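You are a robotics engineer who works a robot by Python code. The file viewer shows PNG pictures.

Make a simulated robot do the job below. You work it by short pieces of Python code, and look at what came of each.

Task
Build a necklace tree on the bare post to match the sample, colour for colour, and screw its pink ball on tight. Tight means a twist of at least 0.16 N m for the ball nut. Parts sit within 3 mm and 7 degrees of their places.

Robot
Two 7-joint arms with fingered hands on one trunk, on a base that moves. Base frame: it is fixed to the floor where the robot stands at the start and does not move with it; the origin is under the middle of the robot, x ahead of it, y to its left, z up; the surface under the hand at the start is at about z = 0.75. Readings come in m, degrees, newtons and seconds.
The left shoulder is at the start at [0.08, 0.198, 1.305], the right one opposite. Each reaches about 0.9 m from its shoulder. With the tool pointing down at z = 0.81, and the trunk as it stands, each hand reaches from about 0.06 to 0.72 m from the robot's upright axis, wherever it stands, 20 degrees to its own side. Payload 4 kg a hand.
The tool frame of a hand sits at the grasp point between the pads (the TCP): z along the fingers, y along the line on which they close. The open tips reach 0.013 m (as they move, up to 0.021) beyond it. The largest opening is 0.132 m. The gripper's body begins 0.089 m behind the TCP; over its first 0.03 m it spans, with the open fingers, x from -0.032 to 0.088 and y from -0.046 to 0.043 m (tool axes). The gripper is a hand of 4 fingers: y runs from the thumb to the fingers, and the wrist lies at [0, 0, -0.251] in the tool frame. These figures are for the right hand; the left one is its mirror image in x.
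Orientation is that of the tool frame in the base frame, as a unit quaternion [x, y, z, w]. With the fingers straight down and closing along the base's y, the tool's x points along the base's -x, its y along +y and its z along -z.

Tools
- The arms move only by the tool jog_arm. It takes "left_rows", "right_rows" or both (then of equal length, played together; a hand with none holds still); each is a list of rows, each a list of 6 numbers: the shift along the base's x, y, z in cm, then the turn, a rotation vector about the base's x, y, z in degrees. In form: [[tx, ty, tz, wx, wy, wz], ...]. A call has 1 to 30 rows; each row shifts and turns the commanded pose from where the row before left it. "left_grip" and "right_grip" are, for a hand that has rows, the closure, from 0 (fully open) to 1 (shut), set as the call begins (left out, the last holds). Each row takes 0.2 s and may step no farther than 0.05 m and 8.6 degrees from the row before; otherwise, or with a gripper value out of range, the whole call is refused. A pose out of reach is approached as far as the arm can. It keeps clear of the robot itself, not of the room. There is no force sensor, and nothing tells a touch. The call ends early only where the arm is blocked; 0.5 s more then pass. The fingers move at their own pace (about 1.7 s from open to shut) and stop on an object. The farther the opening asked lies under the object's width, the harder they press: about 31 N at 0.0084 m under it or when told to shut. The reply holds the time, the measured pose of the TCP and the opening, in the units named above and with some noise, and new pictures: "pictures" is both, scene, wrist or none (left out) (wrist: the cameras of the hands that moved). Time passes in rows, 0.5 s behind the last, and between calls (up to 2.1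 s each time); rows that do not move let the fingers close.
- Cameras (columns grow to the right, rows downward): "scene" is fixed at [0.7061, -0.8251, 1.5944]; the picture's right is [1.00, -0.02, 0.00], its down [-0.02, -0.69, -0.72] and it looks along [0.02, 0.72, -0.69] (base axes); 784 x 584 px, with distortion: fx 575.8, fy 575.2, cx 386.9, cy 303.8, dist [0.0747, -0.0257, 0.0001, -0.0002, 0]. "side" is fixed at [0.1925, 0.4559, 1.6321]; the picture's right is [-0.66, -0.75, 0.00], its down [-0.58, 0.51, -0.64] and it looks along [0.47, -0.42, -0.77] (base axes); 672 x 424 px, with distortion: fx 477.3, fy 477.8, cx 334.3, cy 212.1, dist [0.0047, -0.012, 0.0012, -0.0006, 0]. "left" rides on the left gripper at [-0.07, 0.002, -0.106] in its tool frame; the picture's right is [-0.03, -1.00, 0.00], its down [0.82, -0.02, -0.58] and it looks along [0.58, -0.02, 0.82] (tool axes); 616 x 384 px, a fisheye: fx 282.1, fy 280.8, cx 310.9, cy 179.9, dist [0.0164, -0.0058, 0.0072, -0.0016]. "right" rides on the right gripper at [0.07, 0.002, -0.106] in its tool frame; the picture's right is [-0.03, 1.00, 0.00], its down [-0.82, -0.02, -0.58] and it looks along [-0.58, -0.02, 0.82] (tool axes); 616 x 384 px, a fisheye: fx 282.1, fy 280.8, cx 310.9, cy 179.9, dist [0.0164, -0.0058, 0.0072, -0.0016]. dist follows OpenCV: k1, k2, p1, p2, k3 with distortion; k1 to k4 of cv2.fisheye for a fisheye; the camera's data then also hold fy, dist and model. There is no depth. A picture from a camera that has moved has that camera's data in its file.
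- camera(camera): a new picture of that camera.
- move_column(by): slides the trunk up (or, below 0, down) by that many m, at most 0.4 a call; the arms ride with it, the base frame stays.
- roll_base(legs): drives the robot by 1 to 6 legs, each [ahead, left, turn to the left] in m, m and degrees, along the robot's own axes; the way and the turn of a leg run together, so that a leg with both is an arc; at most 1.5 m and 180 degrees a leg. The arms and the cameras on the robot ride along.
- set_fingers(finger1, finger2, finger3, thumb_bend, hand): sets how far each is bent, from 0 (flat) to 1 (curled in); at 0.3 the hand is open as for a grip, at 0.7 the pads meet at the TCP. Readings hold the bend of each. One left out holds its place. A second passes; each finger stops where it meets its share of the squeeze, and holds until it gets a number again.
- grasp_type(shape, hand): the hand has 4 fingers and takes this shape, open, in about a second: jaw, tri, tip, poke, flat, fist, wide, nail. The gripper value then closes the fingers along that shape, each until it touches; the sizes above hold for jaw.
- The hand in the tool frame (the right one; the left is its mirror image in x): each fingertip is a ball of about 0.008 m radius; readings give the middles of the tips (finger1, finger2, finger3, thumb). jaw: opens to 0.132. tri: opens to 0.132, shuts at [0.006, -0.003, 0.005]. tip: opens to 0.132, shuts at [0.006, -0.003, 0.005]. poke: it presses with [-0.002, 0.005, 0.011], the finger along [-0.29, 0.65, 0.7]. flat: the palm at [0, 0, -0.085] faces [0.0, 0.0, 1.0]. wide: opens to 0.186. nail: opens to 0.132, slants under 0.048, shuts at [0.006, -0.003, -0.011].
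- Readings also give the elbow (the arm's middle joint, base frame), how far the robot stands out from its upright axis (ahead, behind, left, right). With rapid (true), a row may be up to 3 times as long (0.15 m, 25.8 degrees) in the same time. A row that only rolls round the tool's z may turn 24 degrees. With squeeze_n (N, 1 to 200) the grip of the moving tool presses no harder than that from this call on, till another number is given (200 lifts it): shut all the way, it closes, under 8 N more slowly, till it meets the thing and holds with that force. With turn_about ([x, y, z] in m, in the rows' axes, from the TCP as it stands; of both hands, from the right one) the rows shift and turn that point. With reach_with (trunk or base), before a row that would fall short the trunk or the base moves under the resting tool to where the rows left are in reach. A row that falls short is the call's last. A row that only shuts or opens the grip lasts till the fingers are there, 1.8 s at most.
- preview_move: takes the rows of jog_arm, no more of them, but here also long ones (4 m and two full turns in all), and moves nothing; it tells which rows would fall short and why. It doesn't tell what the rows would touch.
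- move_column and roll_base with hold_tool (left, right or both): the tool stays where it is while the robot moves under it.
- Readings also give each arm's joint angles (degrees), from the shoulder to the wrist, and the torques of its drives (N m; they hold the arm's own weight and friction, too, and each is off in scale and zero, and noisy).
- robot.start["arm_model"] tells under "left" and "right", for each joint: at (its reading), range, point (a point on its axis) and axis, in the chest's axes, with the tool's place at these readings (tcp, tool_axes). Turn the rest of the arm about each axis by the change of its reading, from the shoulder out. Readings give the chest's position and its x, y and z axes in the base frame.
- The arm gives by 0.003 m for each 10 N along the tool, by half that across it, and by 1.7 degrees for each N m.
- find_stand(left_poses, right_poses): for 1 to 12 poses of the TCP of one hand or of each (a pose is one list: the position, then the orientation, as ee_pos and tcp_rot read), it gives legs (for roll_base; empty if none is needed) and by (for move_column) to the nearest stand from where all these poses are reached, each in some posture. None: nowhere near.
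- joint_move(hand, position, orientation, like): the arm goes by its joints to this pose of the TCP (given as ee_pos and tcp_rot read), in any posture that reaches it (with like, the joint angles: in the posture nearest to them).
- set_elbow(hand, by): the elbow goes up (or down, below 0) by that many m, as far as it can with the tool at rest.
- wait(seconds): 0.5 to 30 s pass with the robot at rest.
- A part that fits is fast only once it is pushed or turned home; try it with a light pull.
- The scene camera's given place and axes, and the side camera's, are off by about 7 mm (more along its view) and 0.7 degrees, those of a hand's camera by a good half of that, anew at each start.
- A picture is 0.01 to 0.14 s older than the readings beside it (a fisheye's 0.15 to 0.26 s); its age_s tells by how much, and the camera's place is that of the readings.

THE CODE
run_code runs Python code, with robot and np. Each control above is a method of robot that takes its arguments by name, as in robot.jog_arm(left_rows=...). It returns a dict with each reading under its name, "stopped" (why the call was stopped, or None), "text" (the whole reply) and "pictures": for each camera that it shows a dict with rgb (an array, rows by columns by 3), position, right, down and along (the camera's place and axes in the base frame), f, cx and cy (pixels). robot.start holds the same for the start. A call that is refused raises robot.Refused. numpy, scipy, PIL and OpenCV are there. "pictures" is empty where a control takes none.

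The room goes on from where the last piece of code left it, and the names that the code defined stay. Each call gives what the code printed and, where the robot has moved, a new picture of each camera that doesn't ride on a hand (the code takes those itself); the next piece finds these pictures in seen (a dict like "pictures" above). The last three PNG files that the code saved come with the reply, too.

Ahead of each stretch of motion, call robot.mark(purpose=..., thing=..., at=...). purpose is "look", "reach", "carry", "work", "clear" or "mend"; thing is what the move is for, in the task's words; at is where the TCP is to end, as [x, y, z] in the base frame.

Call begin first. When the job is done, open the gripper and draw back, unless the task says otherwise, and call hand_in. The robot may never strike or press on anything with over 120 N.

Request:
begin()

```text
The code runs in /workdir/runs/start0.
time_s: 0.0
left_ee_pos: [0.3426, 0.1817, 0.9662]
left_tcp_rot: [0.0, 1.0, 0.001, 0.001]
left_gripper_width: 0.1318
left_shape: jaw
left_bend: [0.3, 0.3, 0.3, 0.3]
left_fingertips: [[-0.0182, 0.0745, 0.0054], [0.0176, 0.0743, 0.0041], [0.0182, -0.0745, 0.0055], [-0.0182, -0.0738, 0.0053]]
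left_joint angles: [-3.1, -61.7, 95.1, 84.8, 105.9, 163.8, -161.0]
left_joint torques: [-0.65, 3.71, 9.52, 6.88, 0.08, 0.06, 0.0]
left_elbow: [0.054, 0.1998, 1.0999]
right_ee_pos: [0.5489, -0.6012, 0.9631]
right_tcp_rot: [-0.001, 1.0, 0.001, -0.001]
right_gripper_width: 0.1317
right_shape: jaw
right_bend: [0.3, 0.3, 0.3, 0.3]
right_fingertips: [[0.0178, 0.0739, 0.0053], [-0.018, 0.0742, 0.0048], [-0.0186, -0.0743, 0.0056], [0.0185, -0.0739, 0.0048]]
right_joint angles: [40.7, 70.0, -18.3, 53.6, 130.9, 133.1, 0.2]
right_joint torques: [-0.81, 20.48, 12.52, 6.46, -0.08, 0.02, 0.03]
right_elbow: [0.3165, -0.4034, 1.1698]
trunk travel left (down, up): [-0.714, 0.126]
robot x, y, heading: [-0.0003, 0.0022, -0.1]
stands out: [0.602, 0.275, 0.275, 0.683]
chest position: [0.0029, -0.0019, 1.3043]
chest axes: [[1.0, 0.0, -0.0019], [0.0, 1.0, 0.0014], [0.0019, -0.0014, 1.0]]
at 0 s; pictures: scene, side
```

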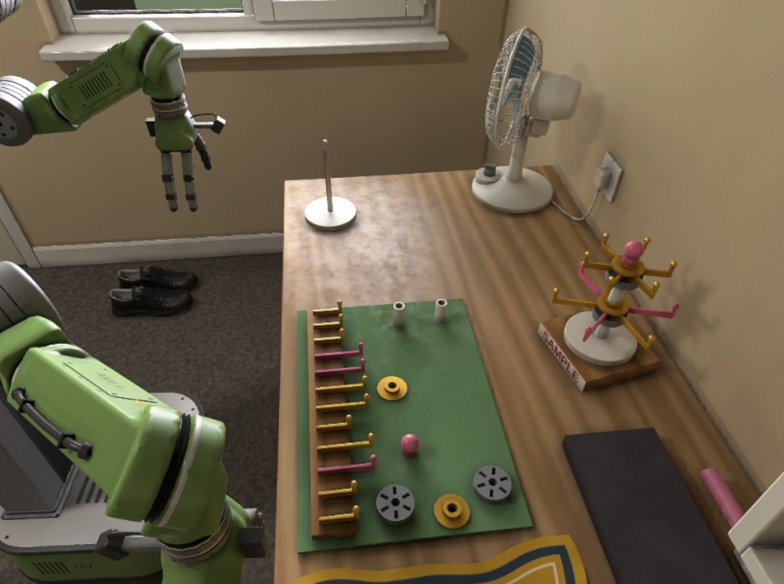

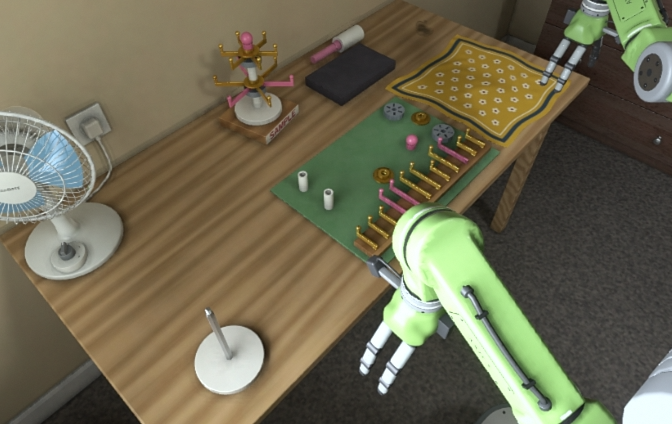

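```python
import numpy as np, cv2, os
from PIL import Image
print(os.getcwd())
print(robot.start.keys())
for k,v in robot.start.items():
    if k not in('pictures','text'): print(k, v)
P=robot.start['pictures']
for k,v in P.items():
    print(k,{a:b for a,b in v.items() if a!='rgb'})
def crop(img,box,s,name):
    x0,y0,x1,y1=box
    c=cv2.resize(img[y0:y1,x0:x1],None,fx=s,fy=s,interpolation=cv2.INTER_CUBIC)
    Image.fromarray(c).save(name)
crop(P['scene']['rgb'],(520,215,700,400),6,'a.png')
crop(P['scene']['rgb'],(285,280,545,560),4,'b.png')
crop(P['side']['rgb'],(195,15,325,150),8,'c.png')
```

```text
/workdir/runs/start0
dict_keys(['stopped', 'text', 'time_s', 'left_ee_pos', 'left_tcp_rot', 'left_gripper_width', 'left_shape', 'left_bend', 'left_fingertips', 'left_joint angles', 'left_joint torques', 'left_elbow', 'right_ee_pos', 'right_tcp_rot', 'right_gripper_width', 'right_shape', 'right_bend', 'right_fingertips', 'right_joint angles', 'right_joint torques', 'right_elbow', 'trunk travel left (down, up)', 'robot x, y, heading', 'stands out', 'chest position', 'chest axes', 'pictures', 'arm_model'])
stopped None
time_s 0.0
left_ee_pos [0.3426, 0.1817, 0.9662]
left_tcp_rot [0.0, 1.0, 0.001, 0.001]
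left_gripper_width 0.1318
left_shape jaw
left_bend [0.3, 0.3, 0.3, 0.3]
left_fingertips [[-0.0182, 0.0745, 0.0054], [0.0176, 0.0743, 0.0041], [0.0182, -0.0745, 0.0055], [-0.0182, -0.0738, 0.0053]]
left_joint angles [-3.1, -61.7, 95.1, 84.8, 105.9, 163.8, -161.0]
left_joint torques [-0.65, 3.71, 9.52, 6.88, 0.08, 0.06, 0.0]
left_elbow [0.054, 0.1998, 1.0999]
right_ee_pos [0.5489, -0.6012, 0.9631]
right_tcp_rot [-0.001, 1.0, 0.001, -0.001]
right_gripper_width 0.1317
right_shape jaw
right_bend [0.3, 0.3, 0.3, 0.3]
right_fingertips [[0.0178, 0.0739, 0.0053], [-0.018, 0.0742, 0.0048], [-0.0186, -0.0743, 0.0056], [0.0185, -0.0739, 0.0048]]
right_joint angles [40.7, 70.0, -18.3, 53.6, 130.9, 133.1, 0.2]
right_joint torques [-0.81, 20.48, 12.52, 6.46, -0.08, 0.02, 0.03]
right_elbow [0.3165, -0.4034, 1.1698]
trunk travel left (down, up) [-0.714, 0.126]
robot x, y, heading [-0.0003, 0.0022, -0.1]
stands out [0.602, 0.275, 0.275, 0.683]
chest position [0.0029, -0.0019, 1.3043]
chest axes [[1.0, 0.0, -0.0019], [0.0, 1.0, 0.0014], [0.0019, -0.0014, 1.0]]
arm_model {'left': {'at': [-3.13, -61.68, 95.07, 84.82, 105.86, 163.84, -161.02], 'range': [[-107.0, 107.0], [-66.0, 124.0], [-26.0, 95.0], [2.0, 147.0], [-164.0, 164.0], [-164.0, 164.0], [-172.0, 172.0]], 'point': [[0.0773, 0.1994, 0.1001], [0.0775, 0.1993, 0.0], [-0.07, 0.2073, -0.08], [0.0526, 0.2004, -0.2001], [0.1555, 0.1948, -0.1854], [0.3378, 0.1849, -0.087], [0.3382, 0.1848, -0.157]], 'axis': [[-0.0019, 0.0014, 1.0], [-0.0546, -0.9985, 0.0012], [-0.0546, -0.9985, 0.0012], [-0.0546, -0.9985, 0.0012], [-0.8789, 0.0475, -0.4747], [-0.8214, 0.2826, 0.4954], [-0.0052, 0.0018, 1.0]], 'slides': [False, False, False, False, False, False, False], 'tcp': [0.3391, 0.1845, -0.3383], 'tool_axes': [[-1.0, 0.0, -0.0052], [0.0, 1.0, -0.0018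], [0.0052, -0.0018, -1.0]]}, 'right': {'at': [40.7, 70.01, -18.33, 53.6, 130.93, 133.14, 0.21], 'range': [[-107.0, 107.0], [-66.0, 124.0], [-26.0, 95.0], [2.0, 147.0], [-164.0, 164.0], [-164.0, 164.0], [-172.0, 172.0]], 'point': [[0.0773, -0.1956, 0.1006], [0.0775, -0.1958, 0.0006], [0.1972, -0.2988, -0.0565], [0.3142, -0.3993, -0.132], [0.3928, -0.467, -0.1408], [0.5445, -0.5974, -0.0856], [0.5447, -0.5975, -0.1556]], 'axis': [[0.0019, -0.0014, -1.0], [-0.6521, -0.7581, -0.0002], [-0.6521, -0.7581, -0.0002], [-0.6521, -0.7581, -0.0002], [0.7308, -0.6287, 0.2659], [0.8674, 0.0023, -0.4976], [0.003, -0.0018, -1.0]], 'slides': [False, False, False, False, False, False, False], 'tcp': [0.5452, -0.5979, -0.3369], 'tool_axes': [[-1.0, 0.0, -0.003], [0.0, 1.0, -0.0018], [0.003, -0.0018, -1.0]]}}
scene {'position': array([ 0.7061, -0.8251,  1.5944]), 'right': array([ 0.9998, -0.0223,  0.    ]), 'down': array([-0.0154, -0.6896, -0.724 ]), 'along': array([ 0.0161,  0.7238, -0.6898]), 'f': 575.8, 'cx': 386.9, 'cy': 303.8, 'fy': 575.2, 'dist': array([ 0.0747, -0.0257,  0.0001, -0.0002,  0.    ]), 'model': 'radial', 'age_s': 0.059}
right {'position': array([ 0.4789, -0.5991,  1.0695]), 'right': array([2.600e-02, 9.997e-01, 5.000e-04]), 'down': array([ 0.8163, -0.0215,  0.5773]), 'along': array([ 0.577 , -0.0146, -0.8165]), 'f': 282.1, 'cx': 310.9, 'cy': 179.9, 'fy': 280.8, 'dist': array([ 0.0164, -0.0058,  0.0072, -0.0016]), 'model': 'fisheye', 'age_s': 0.22}
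left {'position': array([0.4121, 0.1837, 1.0704]), 'right': array([ 0.0241, -0.9997, -0.0023]), 'down': array([-0.8172, -0.0211,  0.576 ]), 'along': array([-0.5759, -0.0121, -0.8175]), 'f': 282.1, 'cx': 310.9, 'cy': 179.9, 'fy': 280.8, 'dist': array([ 0.0164, -0.0058,  0.0072, -0.0016]), 'model': 'fisheye', 'age_s': 0.198}
side {'position': array([0.1925, 0.4559, 1.6321]), 'right': array([-0.6639, -0.7478,  0.    ]), 'down': array([-0.5776,  0.5128, -0.6352]), 'along': array([ 0.475 , -0.4217, -0.7724]), 'f': 477.3, 'cx': 334.3, 'cy': 212.1, 'fy': 477.8, 'dist': array([ 0.0047, -0.012 ,  0.0012, -0.0006,  0.    ]), 'model': 'radial', 'age_s': 0.062}
at 0 s; pictures: a.png, b.png, c.png
```

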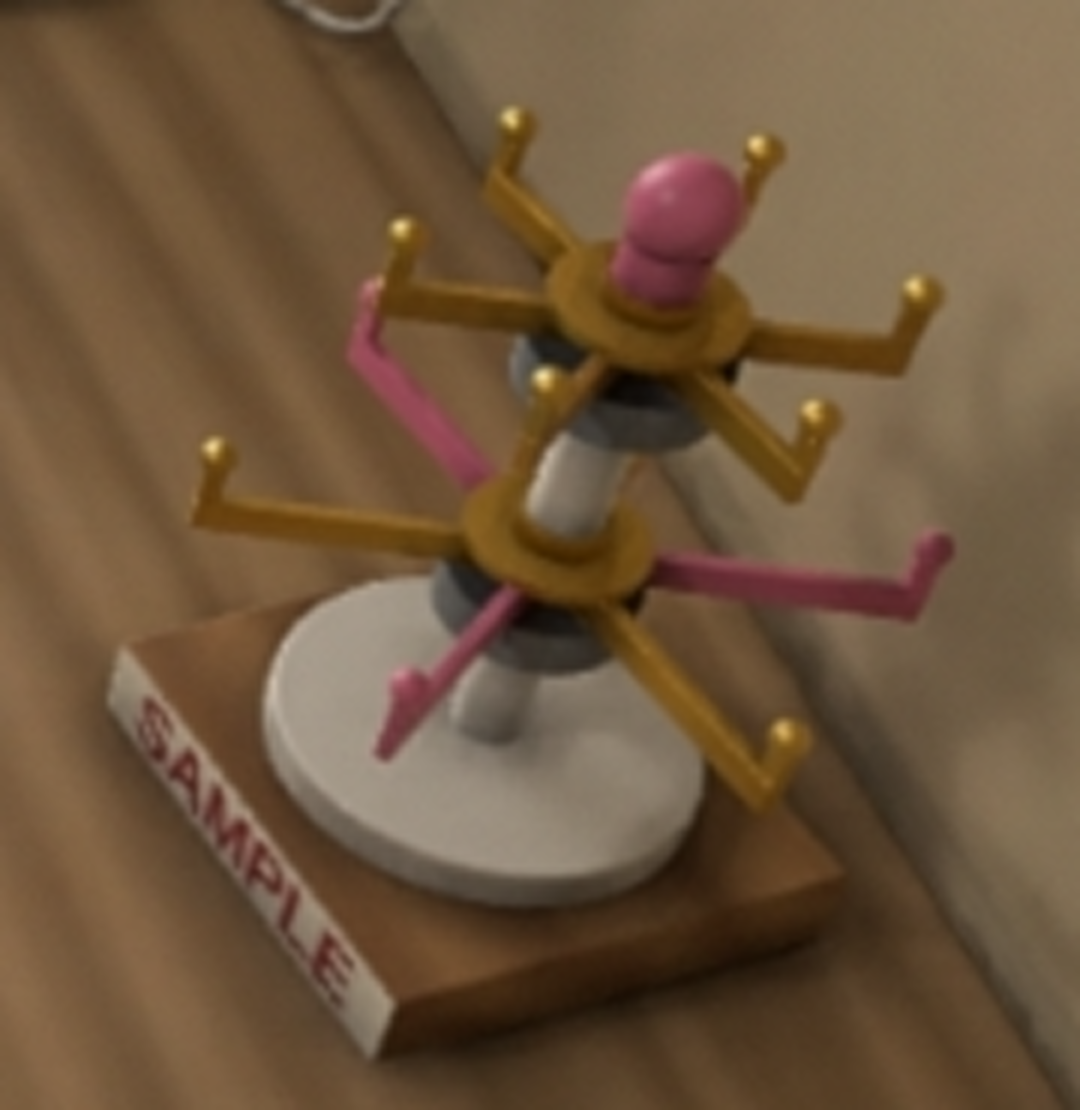

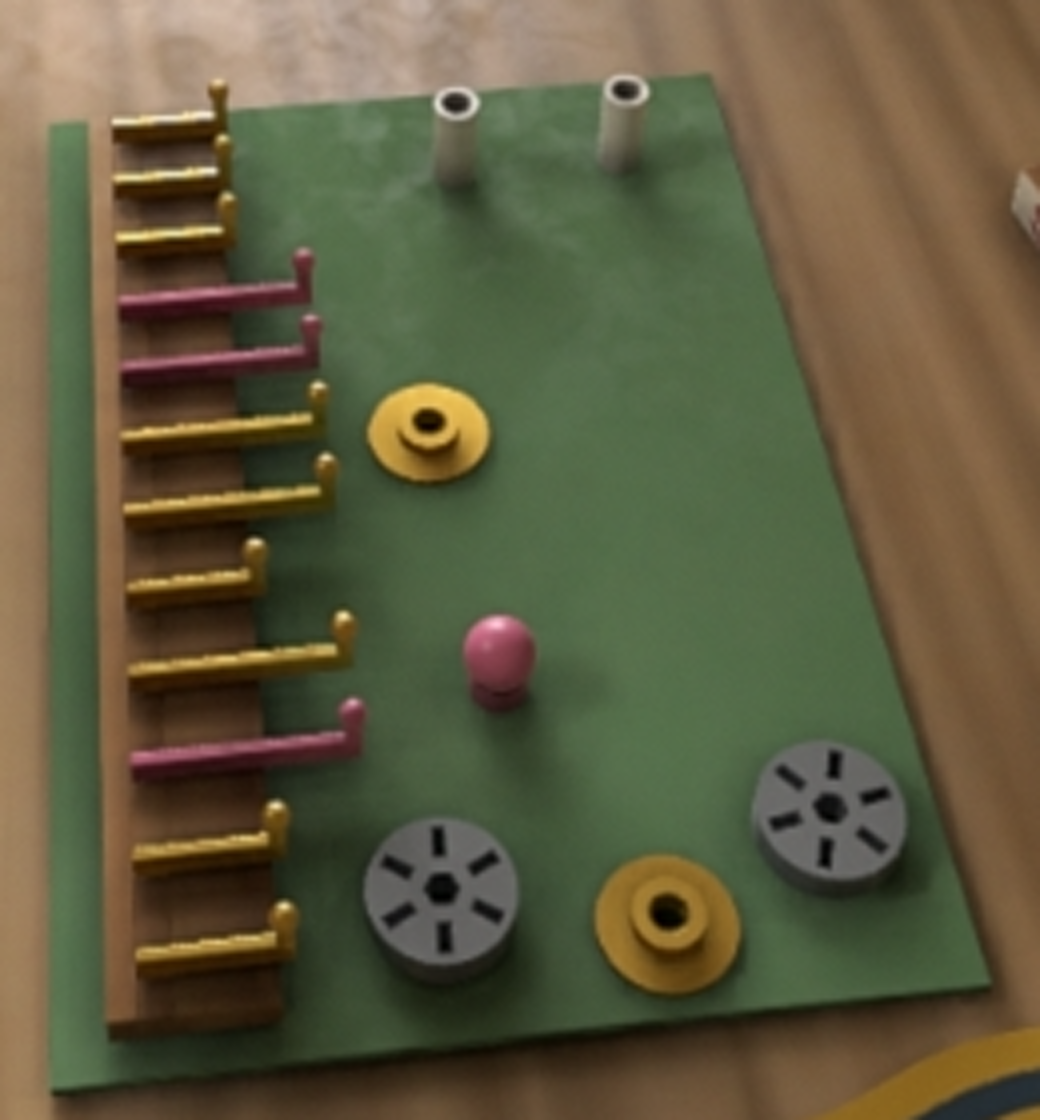

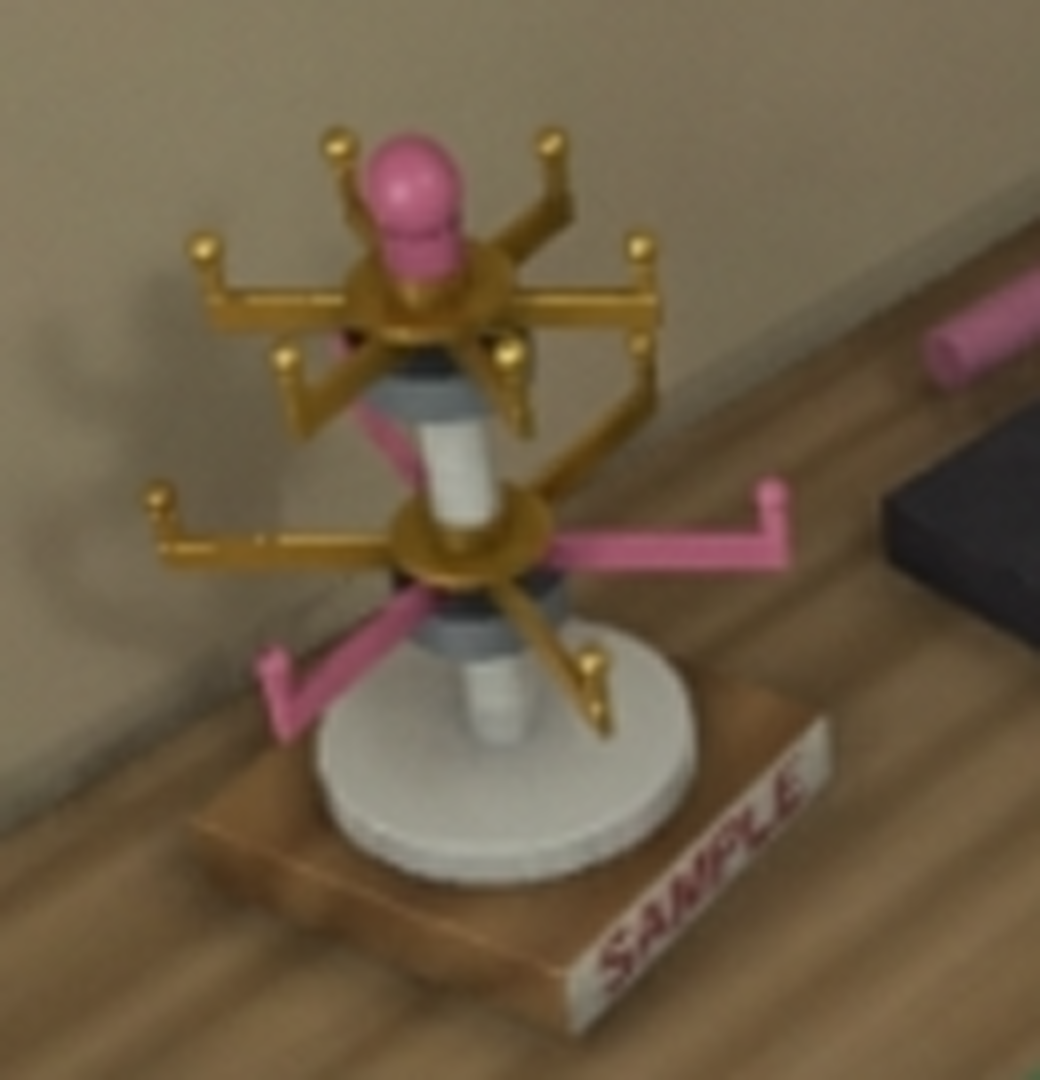

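```python
def grab(cam,n=1):
    acc=None; ps=[]
    for i in range(n):
        r=robot.camera(camera=cam)
        p=r['pictures'][cam]; ps.append(p)
        acc=p['rgb'].astype(np.float32) if acc is None else acc+p['rgb']
    q=dict(ps[-1]); q['rgb']=np.clip(acc/n,0,255).round().astype(np.uint8); q['rgbf']=acc/n
    for k in('position','right','down','along'):
        q[k]=np.mean([p[k] for p in ps],axis=0)
    q['reply']=r
    return q
r=robot.camera(camera='scene'); print(r['text']); print(r.keys())
S0=grab('scene',12); D0=grab('side',12); R0=grab('right',4); L0=grab('left',4)
print(R0['reply']['text'])
crop(S0['rgb'],(285,120,375,240),9,'a.png')
crop(D0['rgb'],(260,85,510,270),5,'b.png')
Image.fromarray(np.vstack([cv2.resize(R0['rgb'],None,fx=1.5,fy=1.5),cv2.resize(L0['rgb'],None,fx=1.5,fy=1.5)])).save('c.png')
```

```text
taken
dict_keys(['stopped', 'text', 'taken', 'pictures'])
taken
at 0 s; pictures: a.png, b.png, c.png
```

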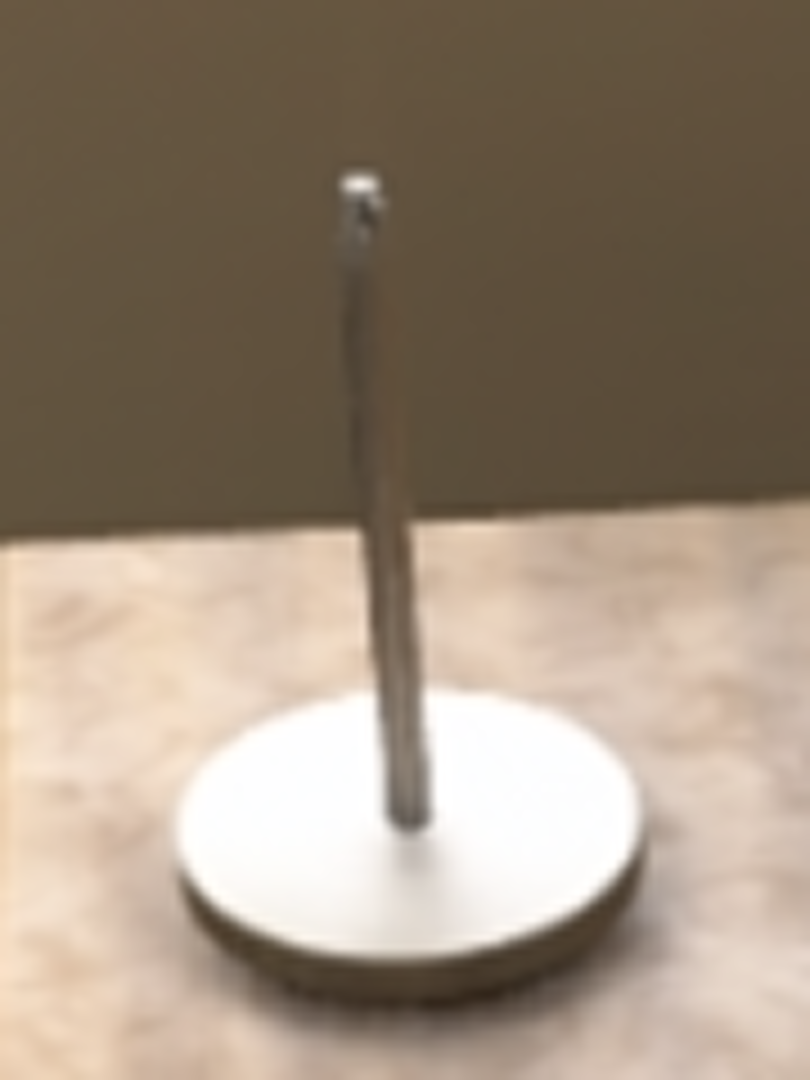

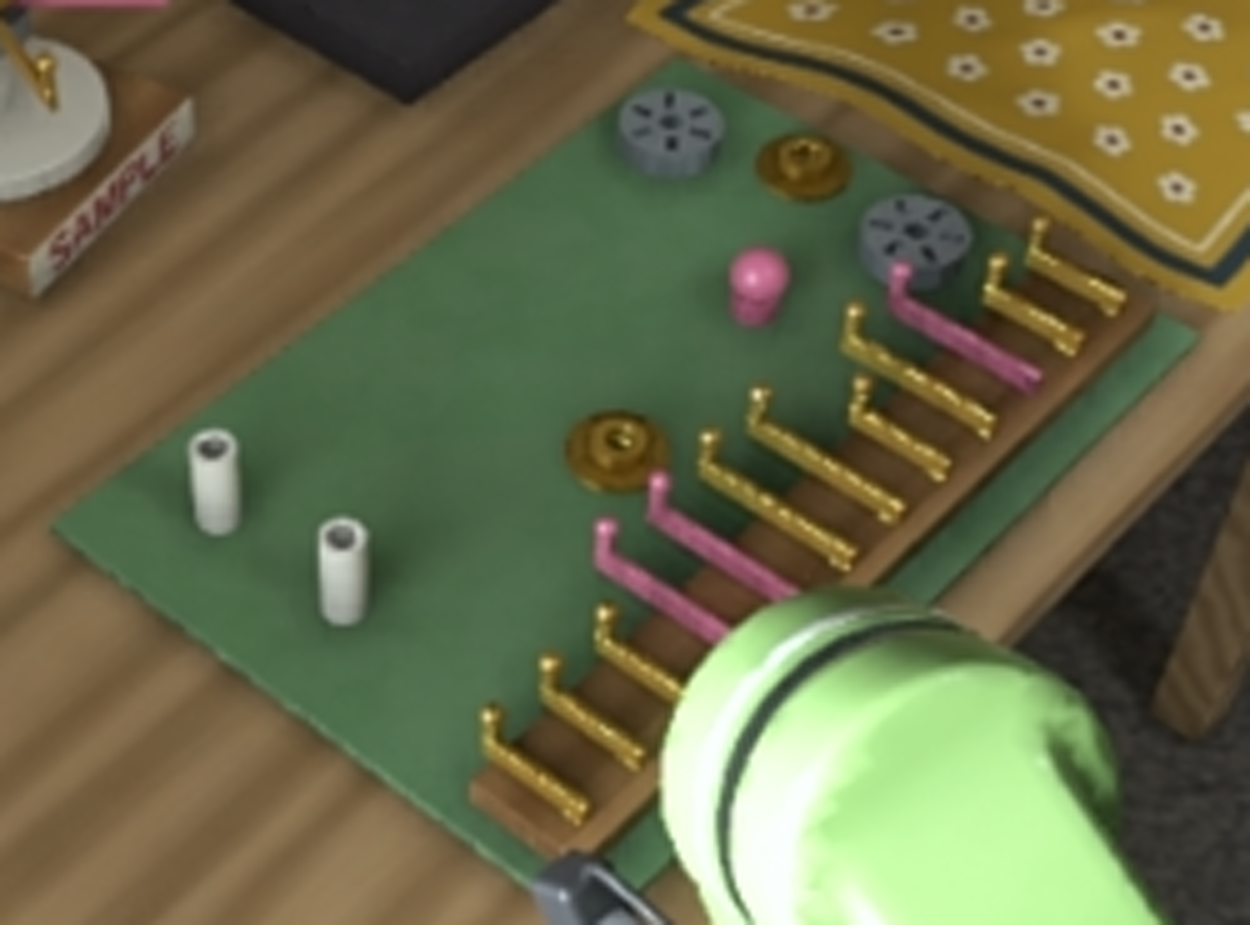

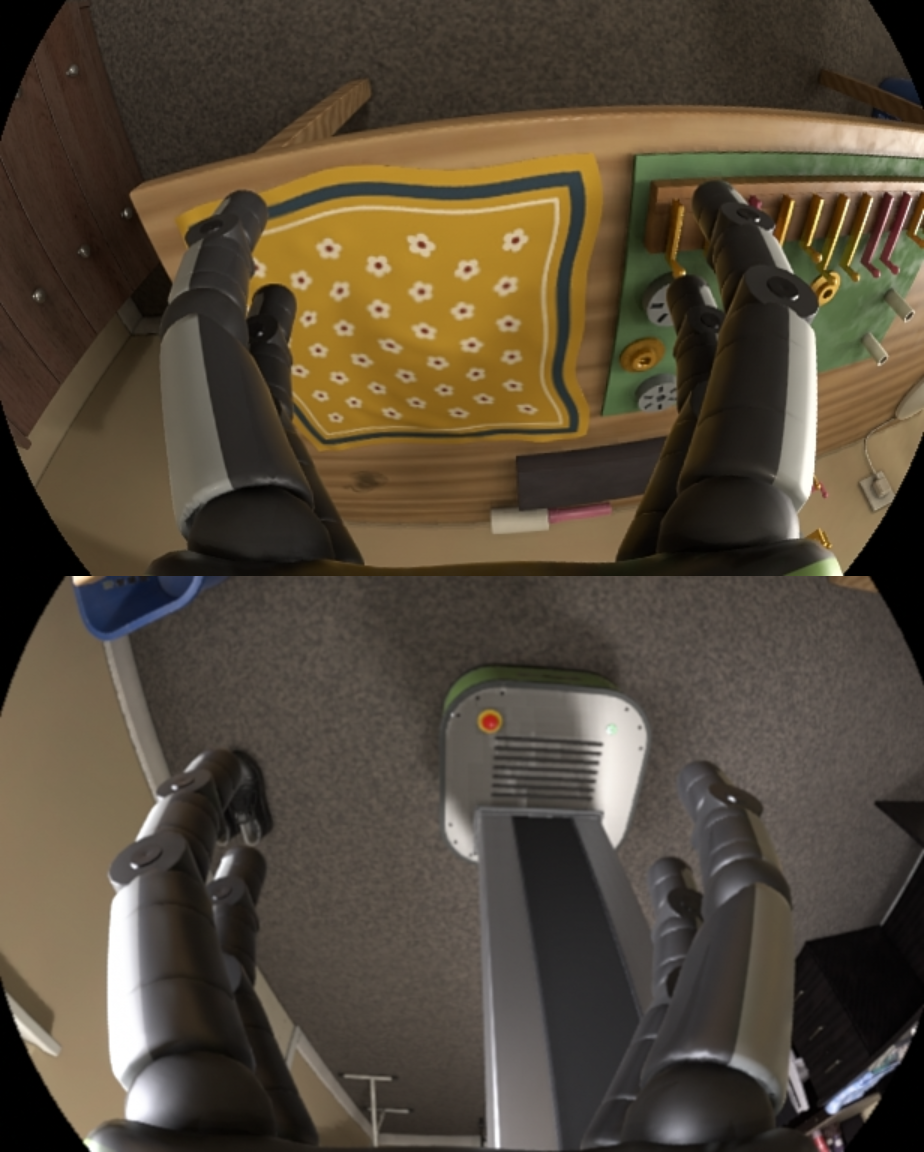

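```python
from scipy.spatial.transform import Rotation as Rot
from scipy.optimize import least_squares
np.set_printoptions(precision=4,suppress=True,linewidth=150)
def camR(c):
    M=np.array([c['right'],c['down'],c['along']],float)
    u,s,vt=np.linalg.svd(M); return u@vt
def proj(c,X):
    X=np.atleast_2d(np.asarray(X,float)); q=(X-c['position'])@camR(c).T
    d=c['dist']
    if c['model']=='fisheye':
        r=np.hypot(q[:,0],q[:,1]); th=np.arctan2(r,q[:,2])
        td=th*(1+d[0]*th**2+d[1]*th**4+d[2]*th**6+d[3]*th**8)
        s=td/np.maximum(r,1e-12); x=q[:,0]*s; y=q[:,1]*s
    else:
        a=q[:,0]/q[:,2]; b=q[:,1]/q[:,2]; r2=a*a+b*b
        k=1+d[0]*r2+d[1]*r2**2+d[4]*r2**3
        x=a*k+2*d[2]*a*b+d[3]*(r2+2*a*a); y=b*k+d[2]*(r2+2*b*b)+2*d[3]*a*b
    return np.stack([c['f']*x+c['cx'],c['fy']*y+c['cy']],1)
def rays(c,uv):
    uv=np.atleast_2d(np.asarray(uv,float))
    x=(uv[:,0]-c['cx'])/c['f']; y=(uv[:,1]-c['cy'])/c['fy']; d=c['dist']
    if c['model']=='fisheye':
        td=np.hypot(x,y); th=td.copy()
        for i in range(20): th=td/(1+d[0]*th**2+d[1]*th**4+d[2]*th**6+d[3]*th**8)
        s=np.sin(th)/np.maximum(td,1e-12); v=np.stack([x*s,y*s,np.cos(th)],1)
    else:
        a=x.copy(); b=y.copy()
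        for i in range(20):
            r2=a*a+b*b;k=1+d[0]*r2+d[1]*r2**2+d[4]*r2**3
            a,b=(x-2*d[2]*a*b-d[3]*(r2+2*a*a))/k,(y-d[2]*(r2+2*b*b)-2*d[3]*a*b)/k
        v=np.stack([a,b,np.ones_like(a)],1); v/=np.linalg.norm(v,axis=1)[:,None]
    return v@camR(c)
def onz(c,uv,z):
    v=rays(c,uv); t=(z-c['position'][2])/v[:,2]; return c['position']+v*t[:,None]
def tri(obs):
    A=np.zeros((3,3));b=np.zeros(3)
    for c,uv in obs:
        v=rays(c,uv)[0]; M=np.eye(3)-np.outer(v,v); A+=M; b+=M@c['position']
    X=np.linalg.solve(A,b)
    return X,[ (proj(c,X)[0]-np.array(uv)) for c,uv in obs]
def un(box,s,p): return (box[0]+(p[0]+.5)/s-.5, box[1]+(p[1]+.5)/s-.5)
bS=(285,280); bD=(260,85)
pts={'sleeveA':((456,103),(343,537)),'sleeveB':((626,91),(213,447)),'cap1':((430,421),(619,440)),'cap2':((669,911),(806,154)),
'hub1':((441,888),(915,231)),'hub2':((830,808),(671,121)),'ball':((499,652),(759,276)),
't0':((218,90),(490,715)),'t1':((223,144),(549,664)),'t2':((227,203),(605,613)),'t3':((304,259),(606,529)),'t4':((311,325),(659,482)),'t5':((318,392),(710,439)),'t6':((326,464),(759,396)),'t7':((255,549),(861,386)),'t8':((344,623),(855,313)),'t9':((352,711),(901,272)),'t10':((276,812),(997,263)),'t11':((284,913),(1040,228)),
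'matFL':((712,73),(52,525)),'matNR':((52,1090),(1197,333)),'matFR':((991,985),(680,60))}
OBS={}
for k,(a,b) in pts.items():
    OBS[k]=(un(bS,4,a),un(bD,5,b))
    X,e=tri([(S0,OBS[k][0]),(D0,OBS[k][1])]); print(k,X,np.round(e,1).tolist())
crop(D0['rgb'],(185,295,275,400),10,'a.png')
crop(S0['rgb'],(300,420,430,545),9,'b.png')
crop(R0['rgb'],(410,95,616,290),6,'c.png')
```

```text
sleeveA [ 0.7466 -0.0169  0.8192] [[-0.2, 0.1], [-0.2, -0.1]]
sleeveB [ 0.8304 -0.009   0.8183] [[-0.0, 0.0], [-0.0, -0.0]]
cap1 [ 0.7293 -0.1827  0.7824] [[-0.2, 0.1], [-0.1, -0.1]]
cap2 [ 0.8118 -0.4136  0.7856] [[0.5, -0.3], [0.2, 0.1]]
hub1 [ 0.7279 -0.4052  0.7896] [[0.4, -0.2], [0.2, 0.1]]
hub2 [ 0.8775 -0.3751  0.7891] [[0.8, -0.5], [0.4, 0.3]]
ball [ 0.754  -0.3103  0.7969] [[0.3, -0.2], [0.2, 0.1]]
t0 [0.6301 0.0004 0.814 ] [[-0.1, 0.1], [-0.1, -0.1]]
t1 [ 0.6336 -0.0381  0.8144] [[-0.3, 0.2], [-0.3, -0.2]]
t2 [ 0.6373 -0.0772  0.8146] [[-0.1, 0.1], [-0.1, -0.1]]
t3 [ 0.6733 -0.1135  0.8144] [[-0.3, 0.2], [-0.3, -0.2]]
t4 [ 0.6772 -0.1531  0.8146] [[-0.1, 0.1], [-0.1, -0.1]]
t5 [ 0.6806 -0.1913  0.8147] [[-0.2, 0.1], [-0.1, -0.1]]
t6 [ 0.6844 -0.23    0.8149] [[-0.1, 0.0], [-0.0, -0.0]]
t7 [ 0.6559 -0.2721  0.8151] [[0.0, -0.0], [0.0, 0.0]]
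t8 [ 0.6918 -0.3084  0.8158] [[-0.1, 0.0], [-0.1, -0.0]]
t9 [ 0.6953 -0.3479  0.8169] [[0.2, -0.1], [0.1, 0.1]]
t10 [ 0.6672 -0.3891  0.8173] [[0.1, -0.1], [0.1, 0.0]]
t11 [ 0.6704 -0.4277  0.8165] [[-0.1, 0.1], [-0.1, -0.0]]
matFL [0.883  0.0545 0.7684] [[-0.7, 0.5], [-0.6, -0.5]]
matNR [ 0.5886 -0.4687  0.7746] [[0.1, -0.1], [0.1, 0.0]]
matFR [ 0.9277 -0.4364  0.7719] [[0.4, -0.2], [0.2, 0.1]]
at 0 s; pictures: a.png, b.png, c.png
```

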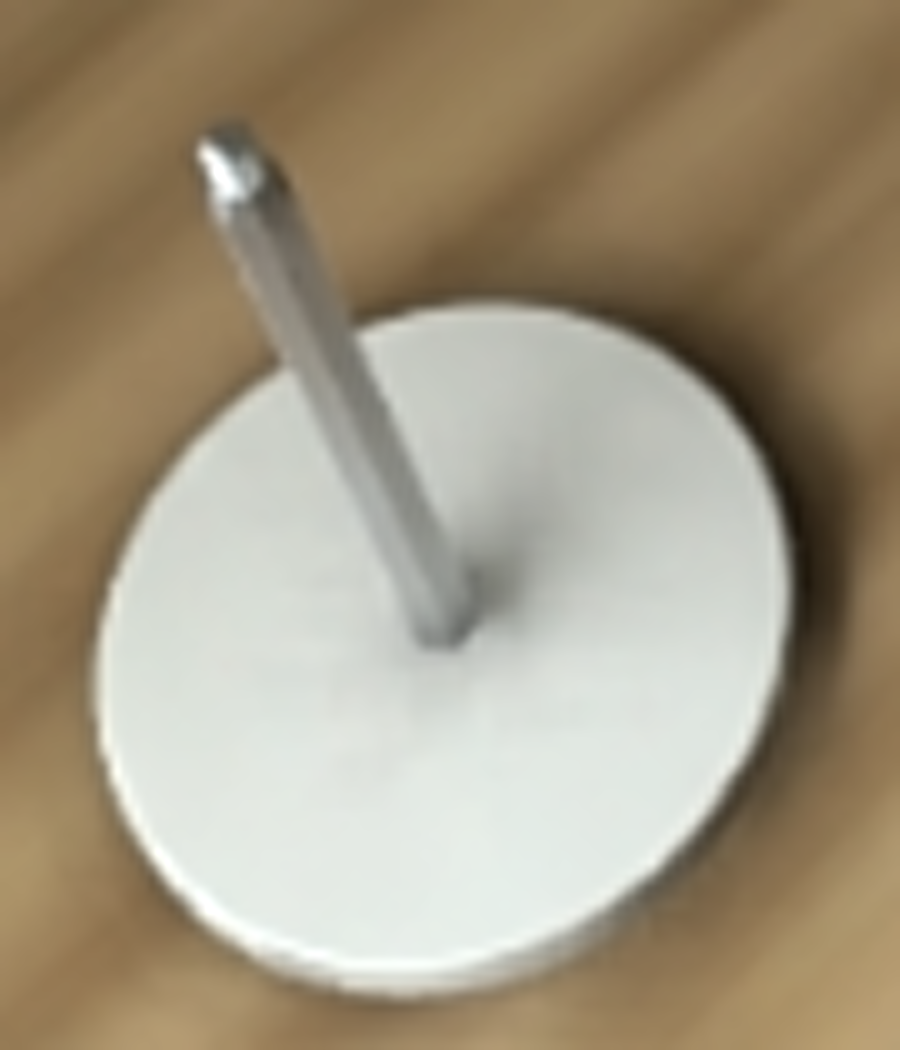

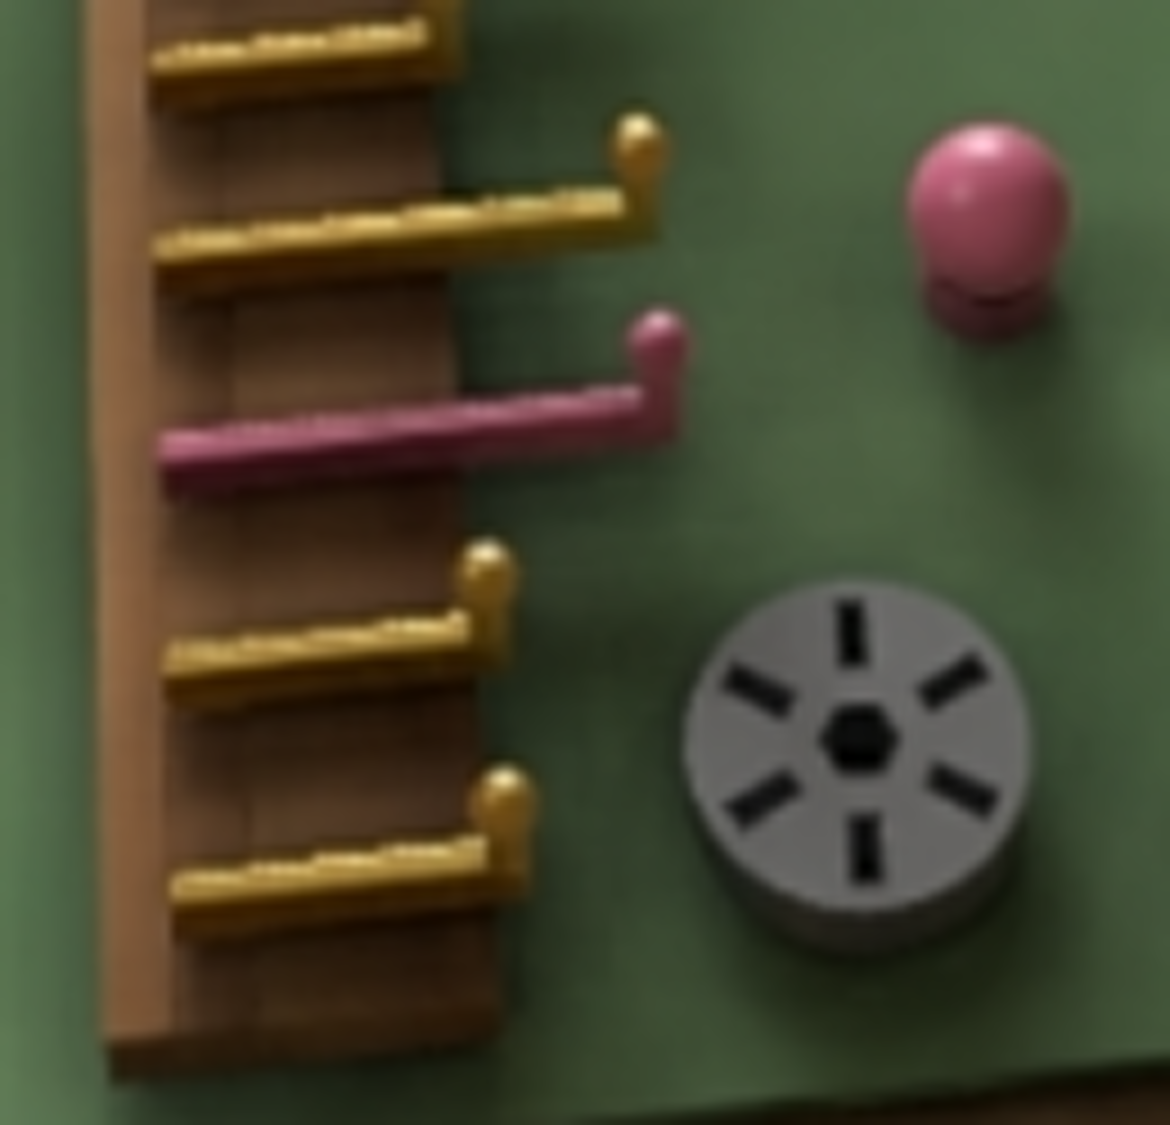

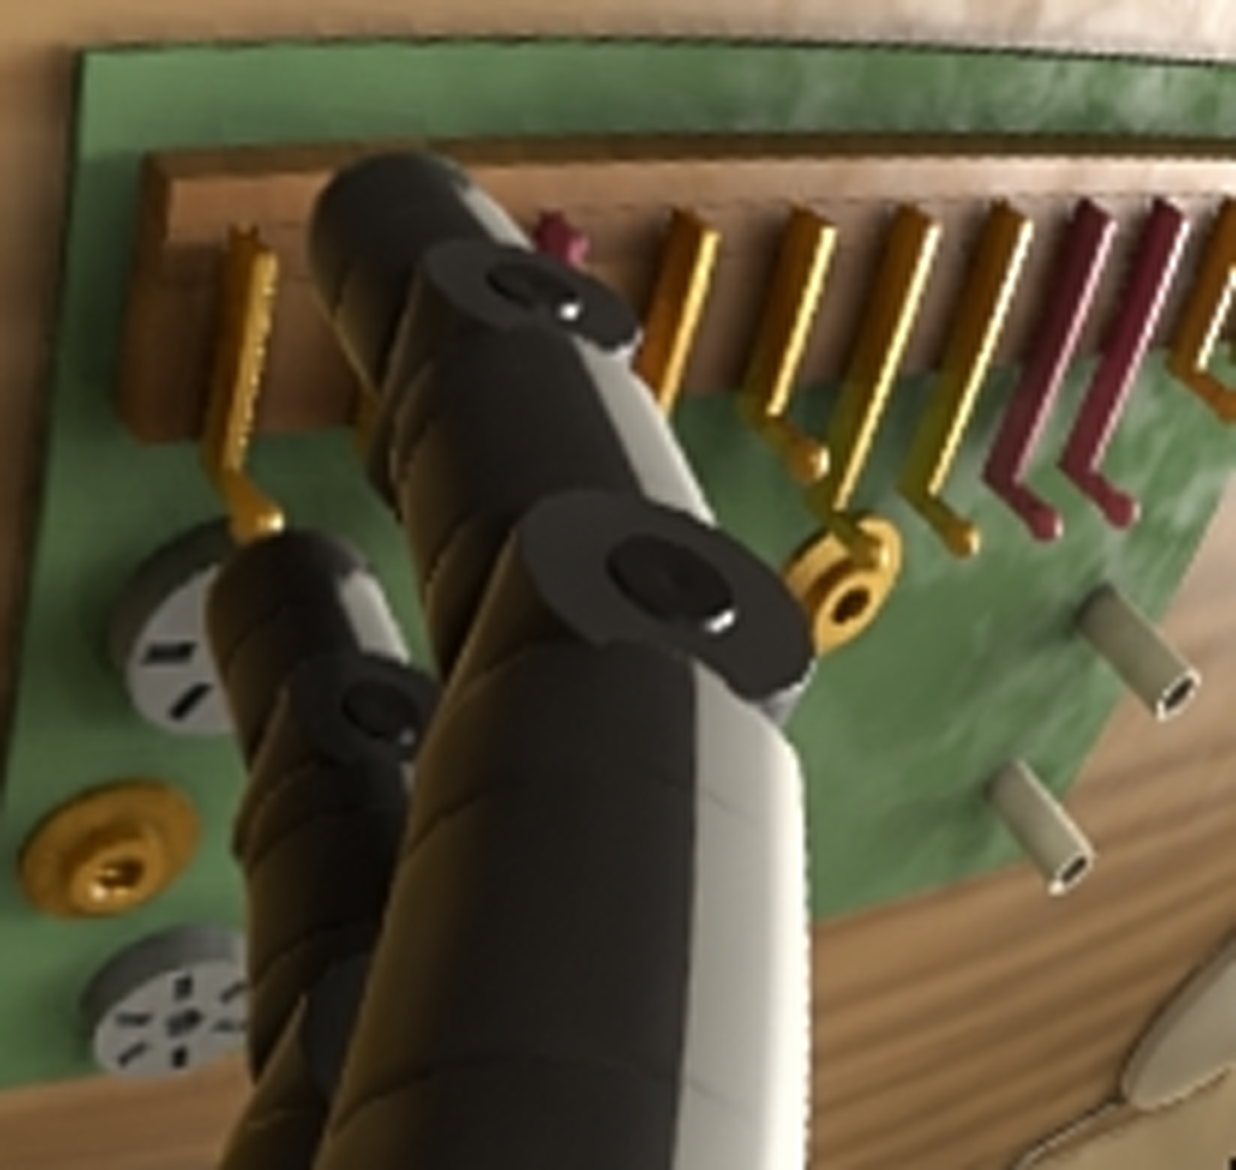

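```python
OBS['postTop']=(un((285,120),9,(360,184)),un((185,295),10,(222,145)))
OBS['postBase']=(un((285,120),9,(409,815)),un((185,295),10,(445,620)))
sa={'sBall':((686,210),(414,183)),
'su0':((513,122),(285,358)),'su1':((403,234),(510,353)),'su2':((548,382),(640,247)),'su3':((818,419),(550,146)),'su4':((920,295),(340,147)),'su5':((762,152),(205,249)),
'sl0':((372,295),(273,662)),'sl1':((216,455),(591,663)),'sl2':((408,687),(771,494)),'sl3':((788,737),(641,345)),'sl4':((935,549),(345,345)),
'sCornerA':((122,650),(567,970)),'sCornerB':((397,1010),(828,715))}
for k,(a,b) in sa.items(): OBS[k]=(un((520,215),6,a),un((195,15),8,b))
for k in ['postTop','postBase']+list(sa):
    X,e=tri([(S0,OBS[k][0]),(D0,OBS[k][1])]); print(k,X,np.round(e,1).tolist())
crop(S0['rgb'],(545,225,690,370),8,'a.png')
crop(D0['rgb'],(205,22,305,132),10,'b.png')
crop(S0['rgb'],(130,100,240,225),8,'c.png')
```

```text
postTop [0.5914 0.3688 0.9646] [[-0.8, 0.6], [-1.2, -0.8]]
postBase [0.5903 0.3661 0.7796] [[-0.9, 0.5], [-1.1, -0.8]]
sBall [ 1.1243 -0.0886  1.0075] [[1.0, -0.9], [0.6, 0.7]]
su0 [ 1.1021 -0.0226  0.9874] [[0.5, -0.5], [0.3, 0.4]]
su1 [ 1.0575 -0.0731  0.9882] [[0.9, -0.8], [0.6, 0.7]]
su2 [ 1.0781 -0.1365  0.9882] [[0.8, -0.7], [0.5, 0.6]]
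su3 [ 1.1439 -0.1509  0.9871] [[1.2, -1.0], [0.6, 0.7]]
su4 [ 1.1885 -0.1014  0.9867] [[0.9, -0.9], [0.5, 0.6]]
su5 [ 1.168  -0.0376  0.9867] [[0.7, -0.6], [0.4, 0.5]]
sl0 [1.0907 0.007  0.8987] [[0.5, -0.5], [0.4, 0.4]]
sl1 [ 1.0251 -0.0663  0.8989] [[0.5, -0.4], [0.3, 0.3]]
sl2 [ 1.0559 -0.1623  0.8993] [[0.9, -0.7], [0.5, 0.6]]
sl3 [ 1.1525 -0.1825  0.8989] [[1.0, -0.8], [0.5, 0.6]]
sl4 [ 1.2206 -0.1086  0.8975] [[1.0, -0.8], [0.5, 0.6]]
sCornerA [ 1.0229 -0.0407  0.7901] [[0.5, -0.4], [0.4, 0.3]]
sCornerB [ 1.0708 -0.1889  0.7894] [[0.5, -0.4], [0.3, 0.3]]
at 0 s; pictures: a.png, b.png, c.png
```

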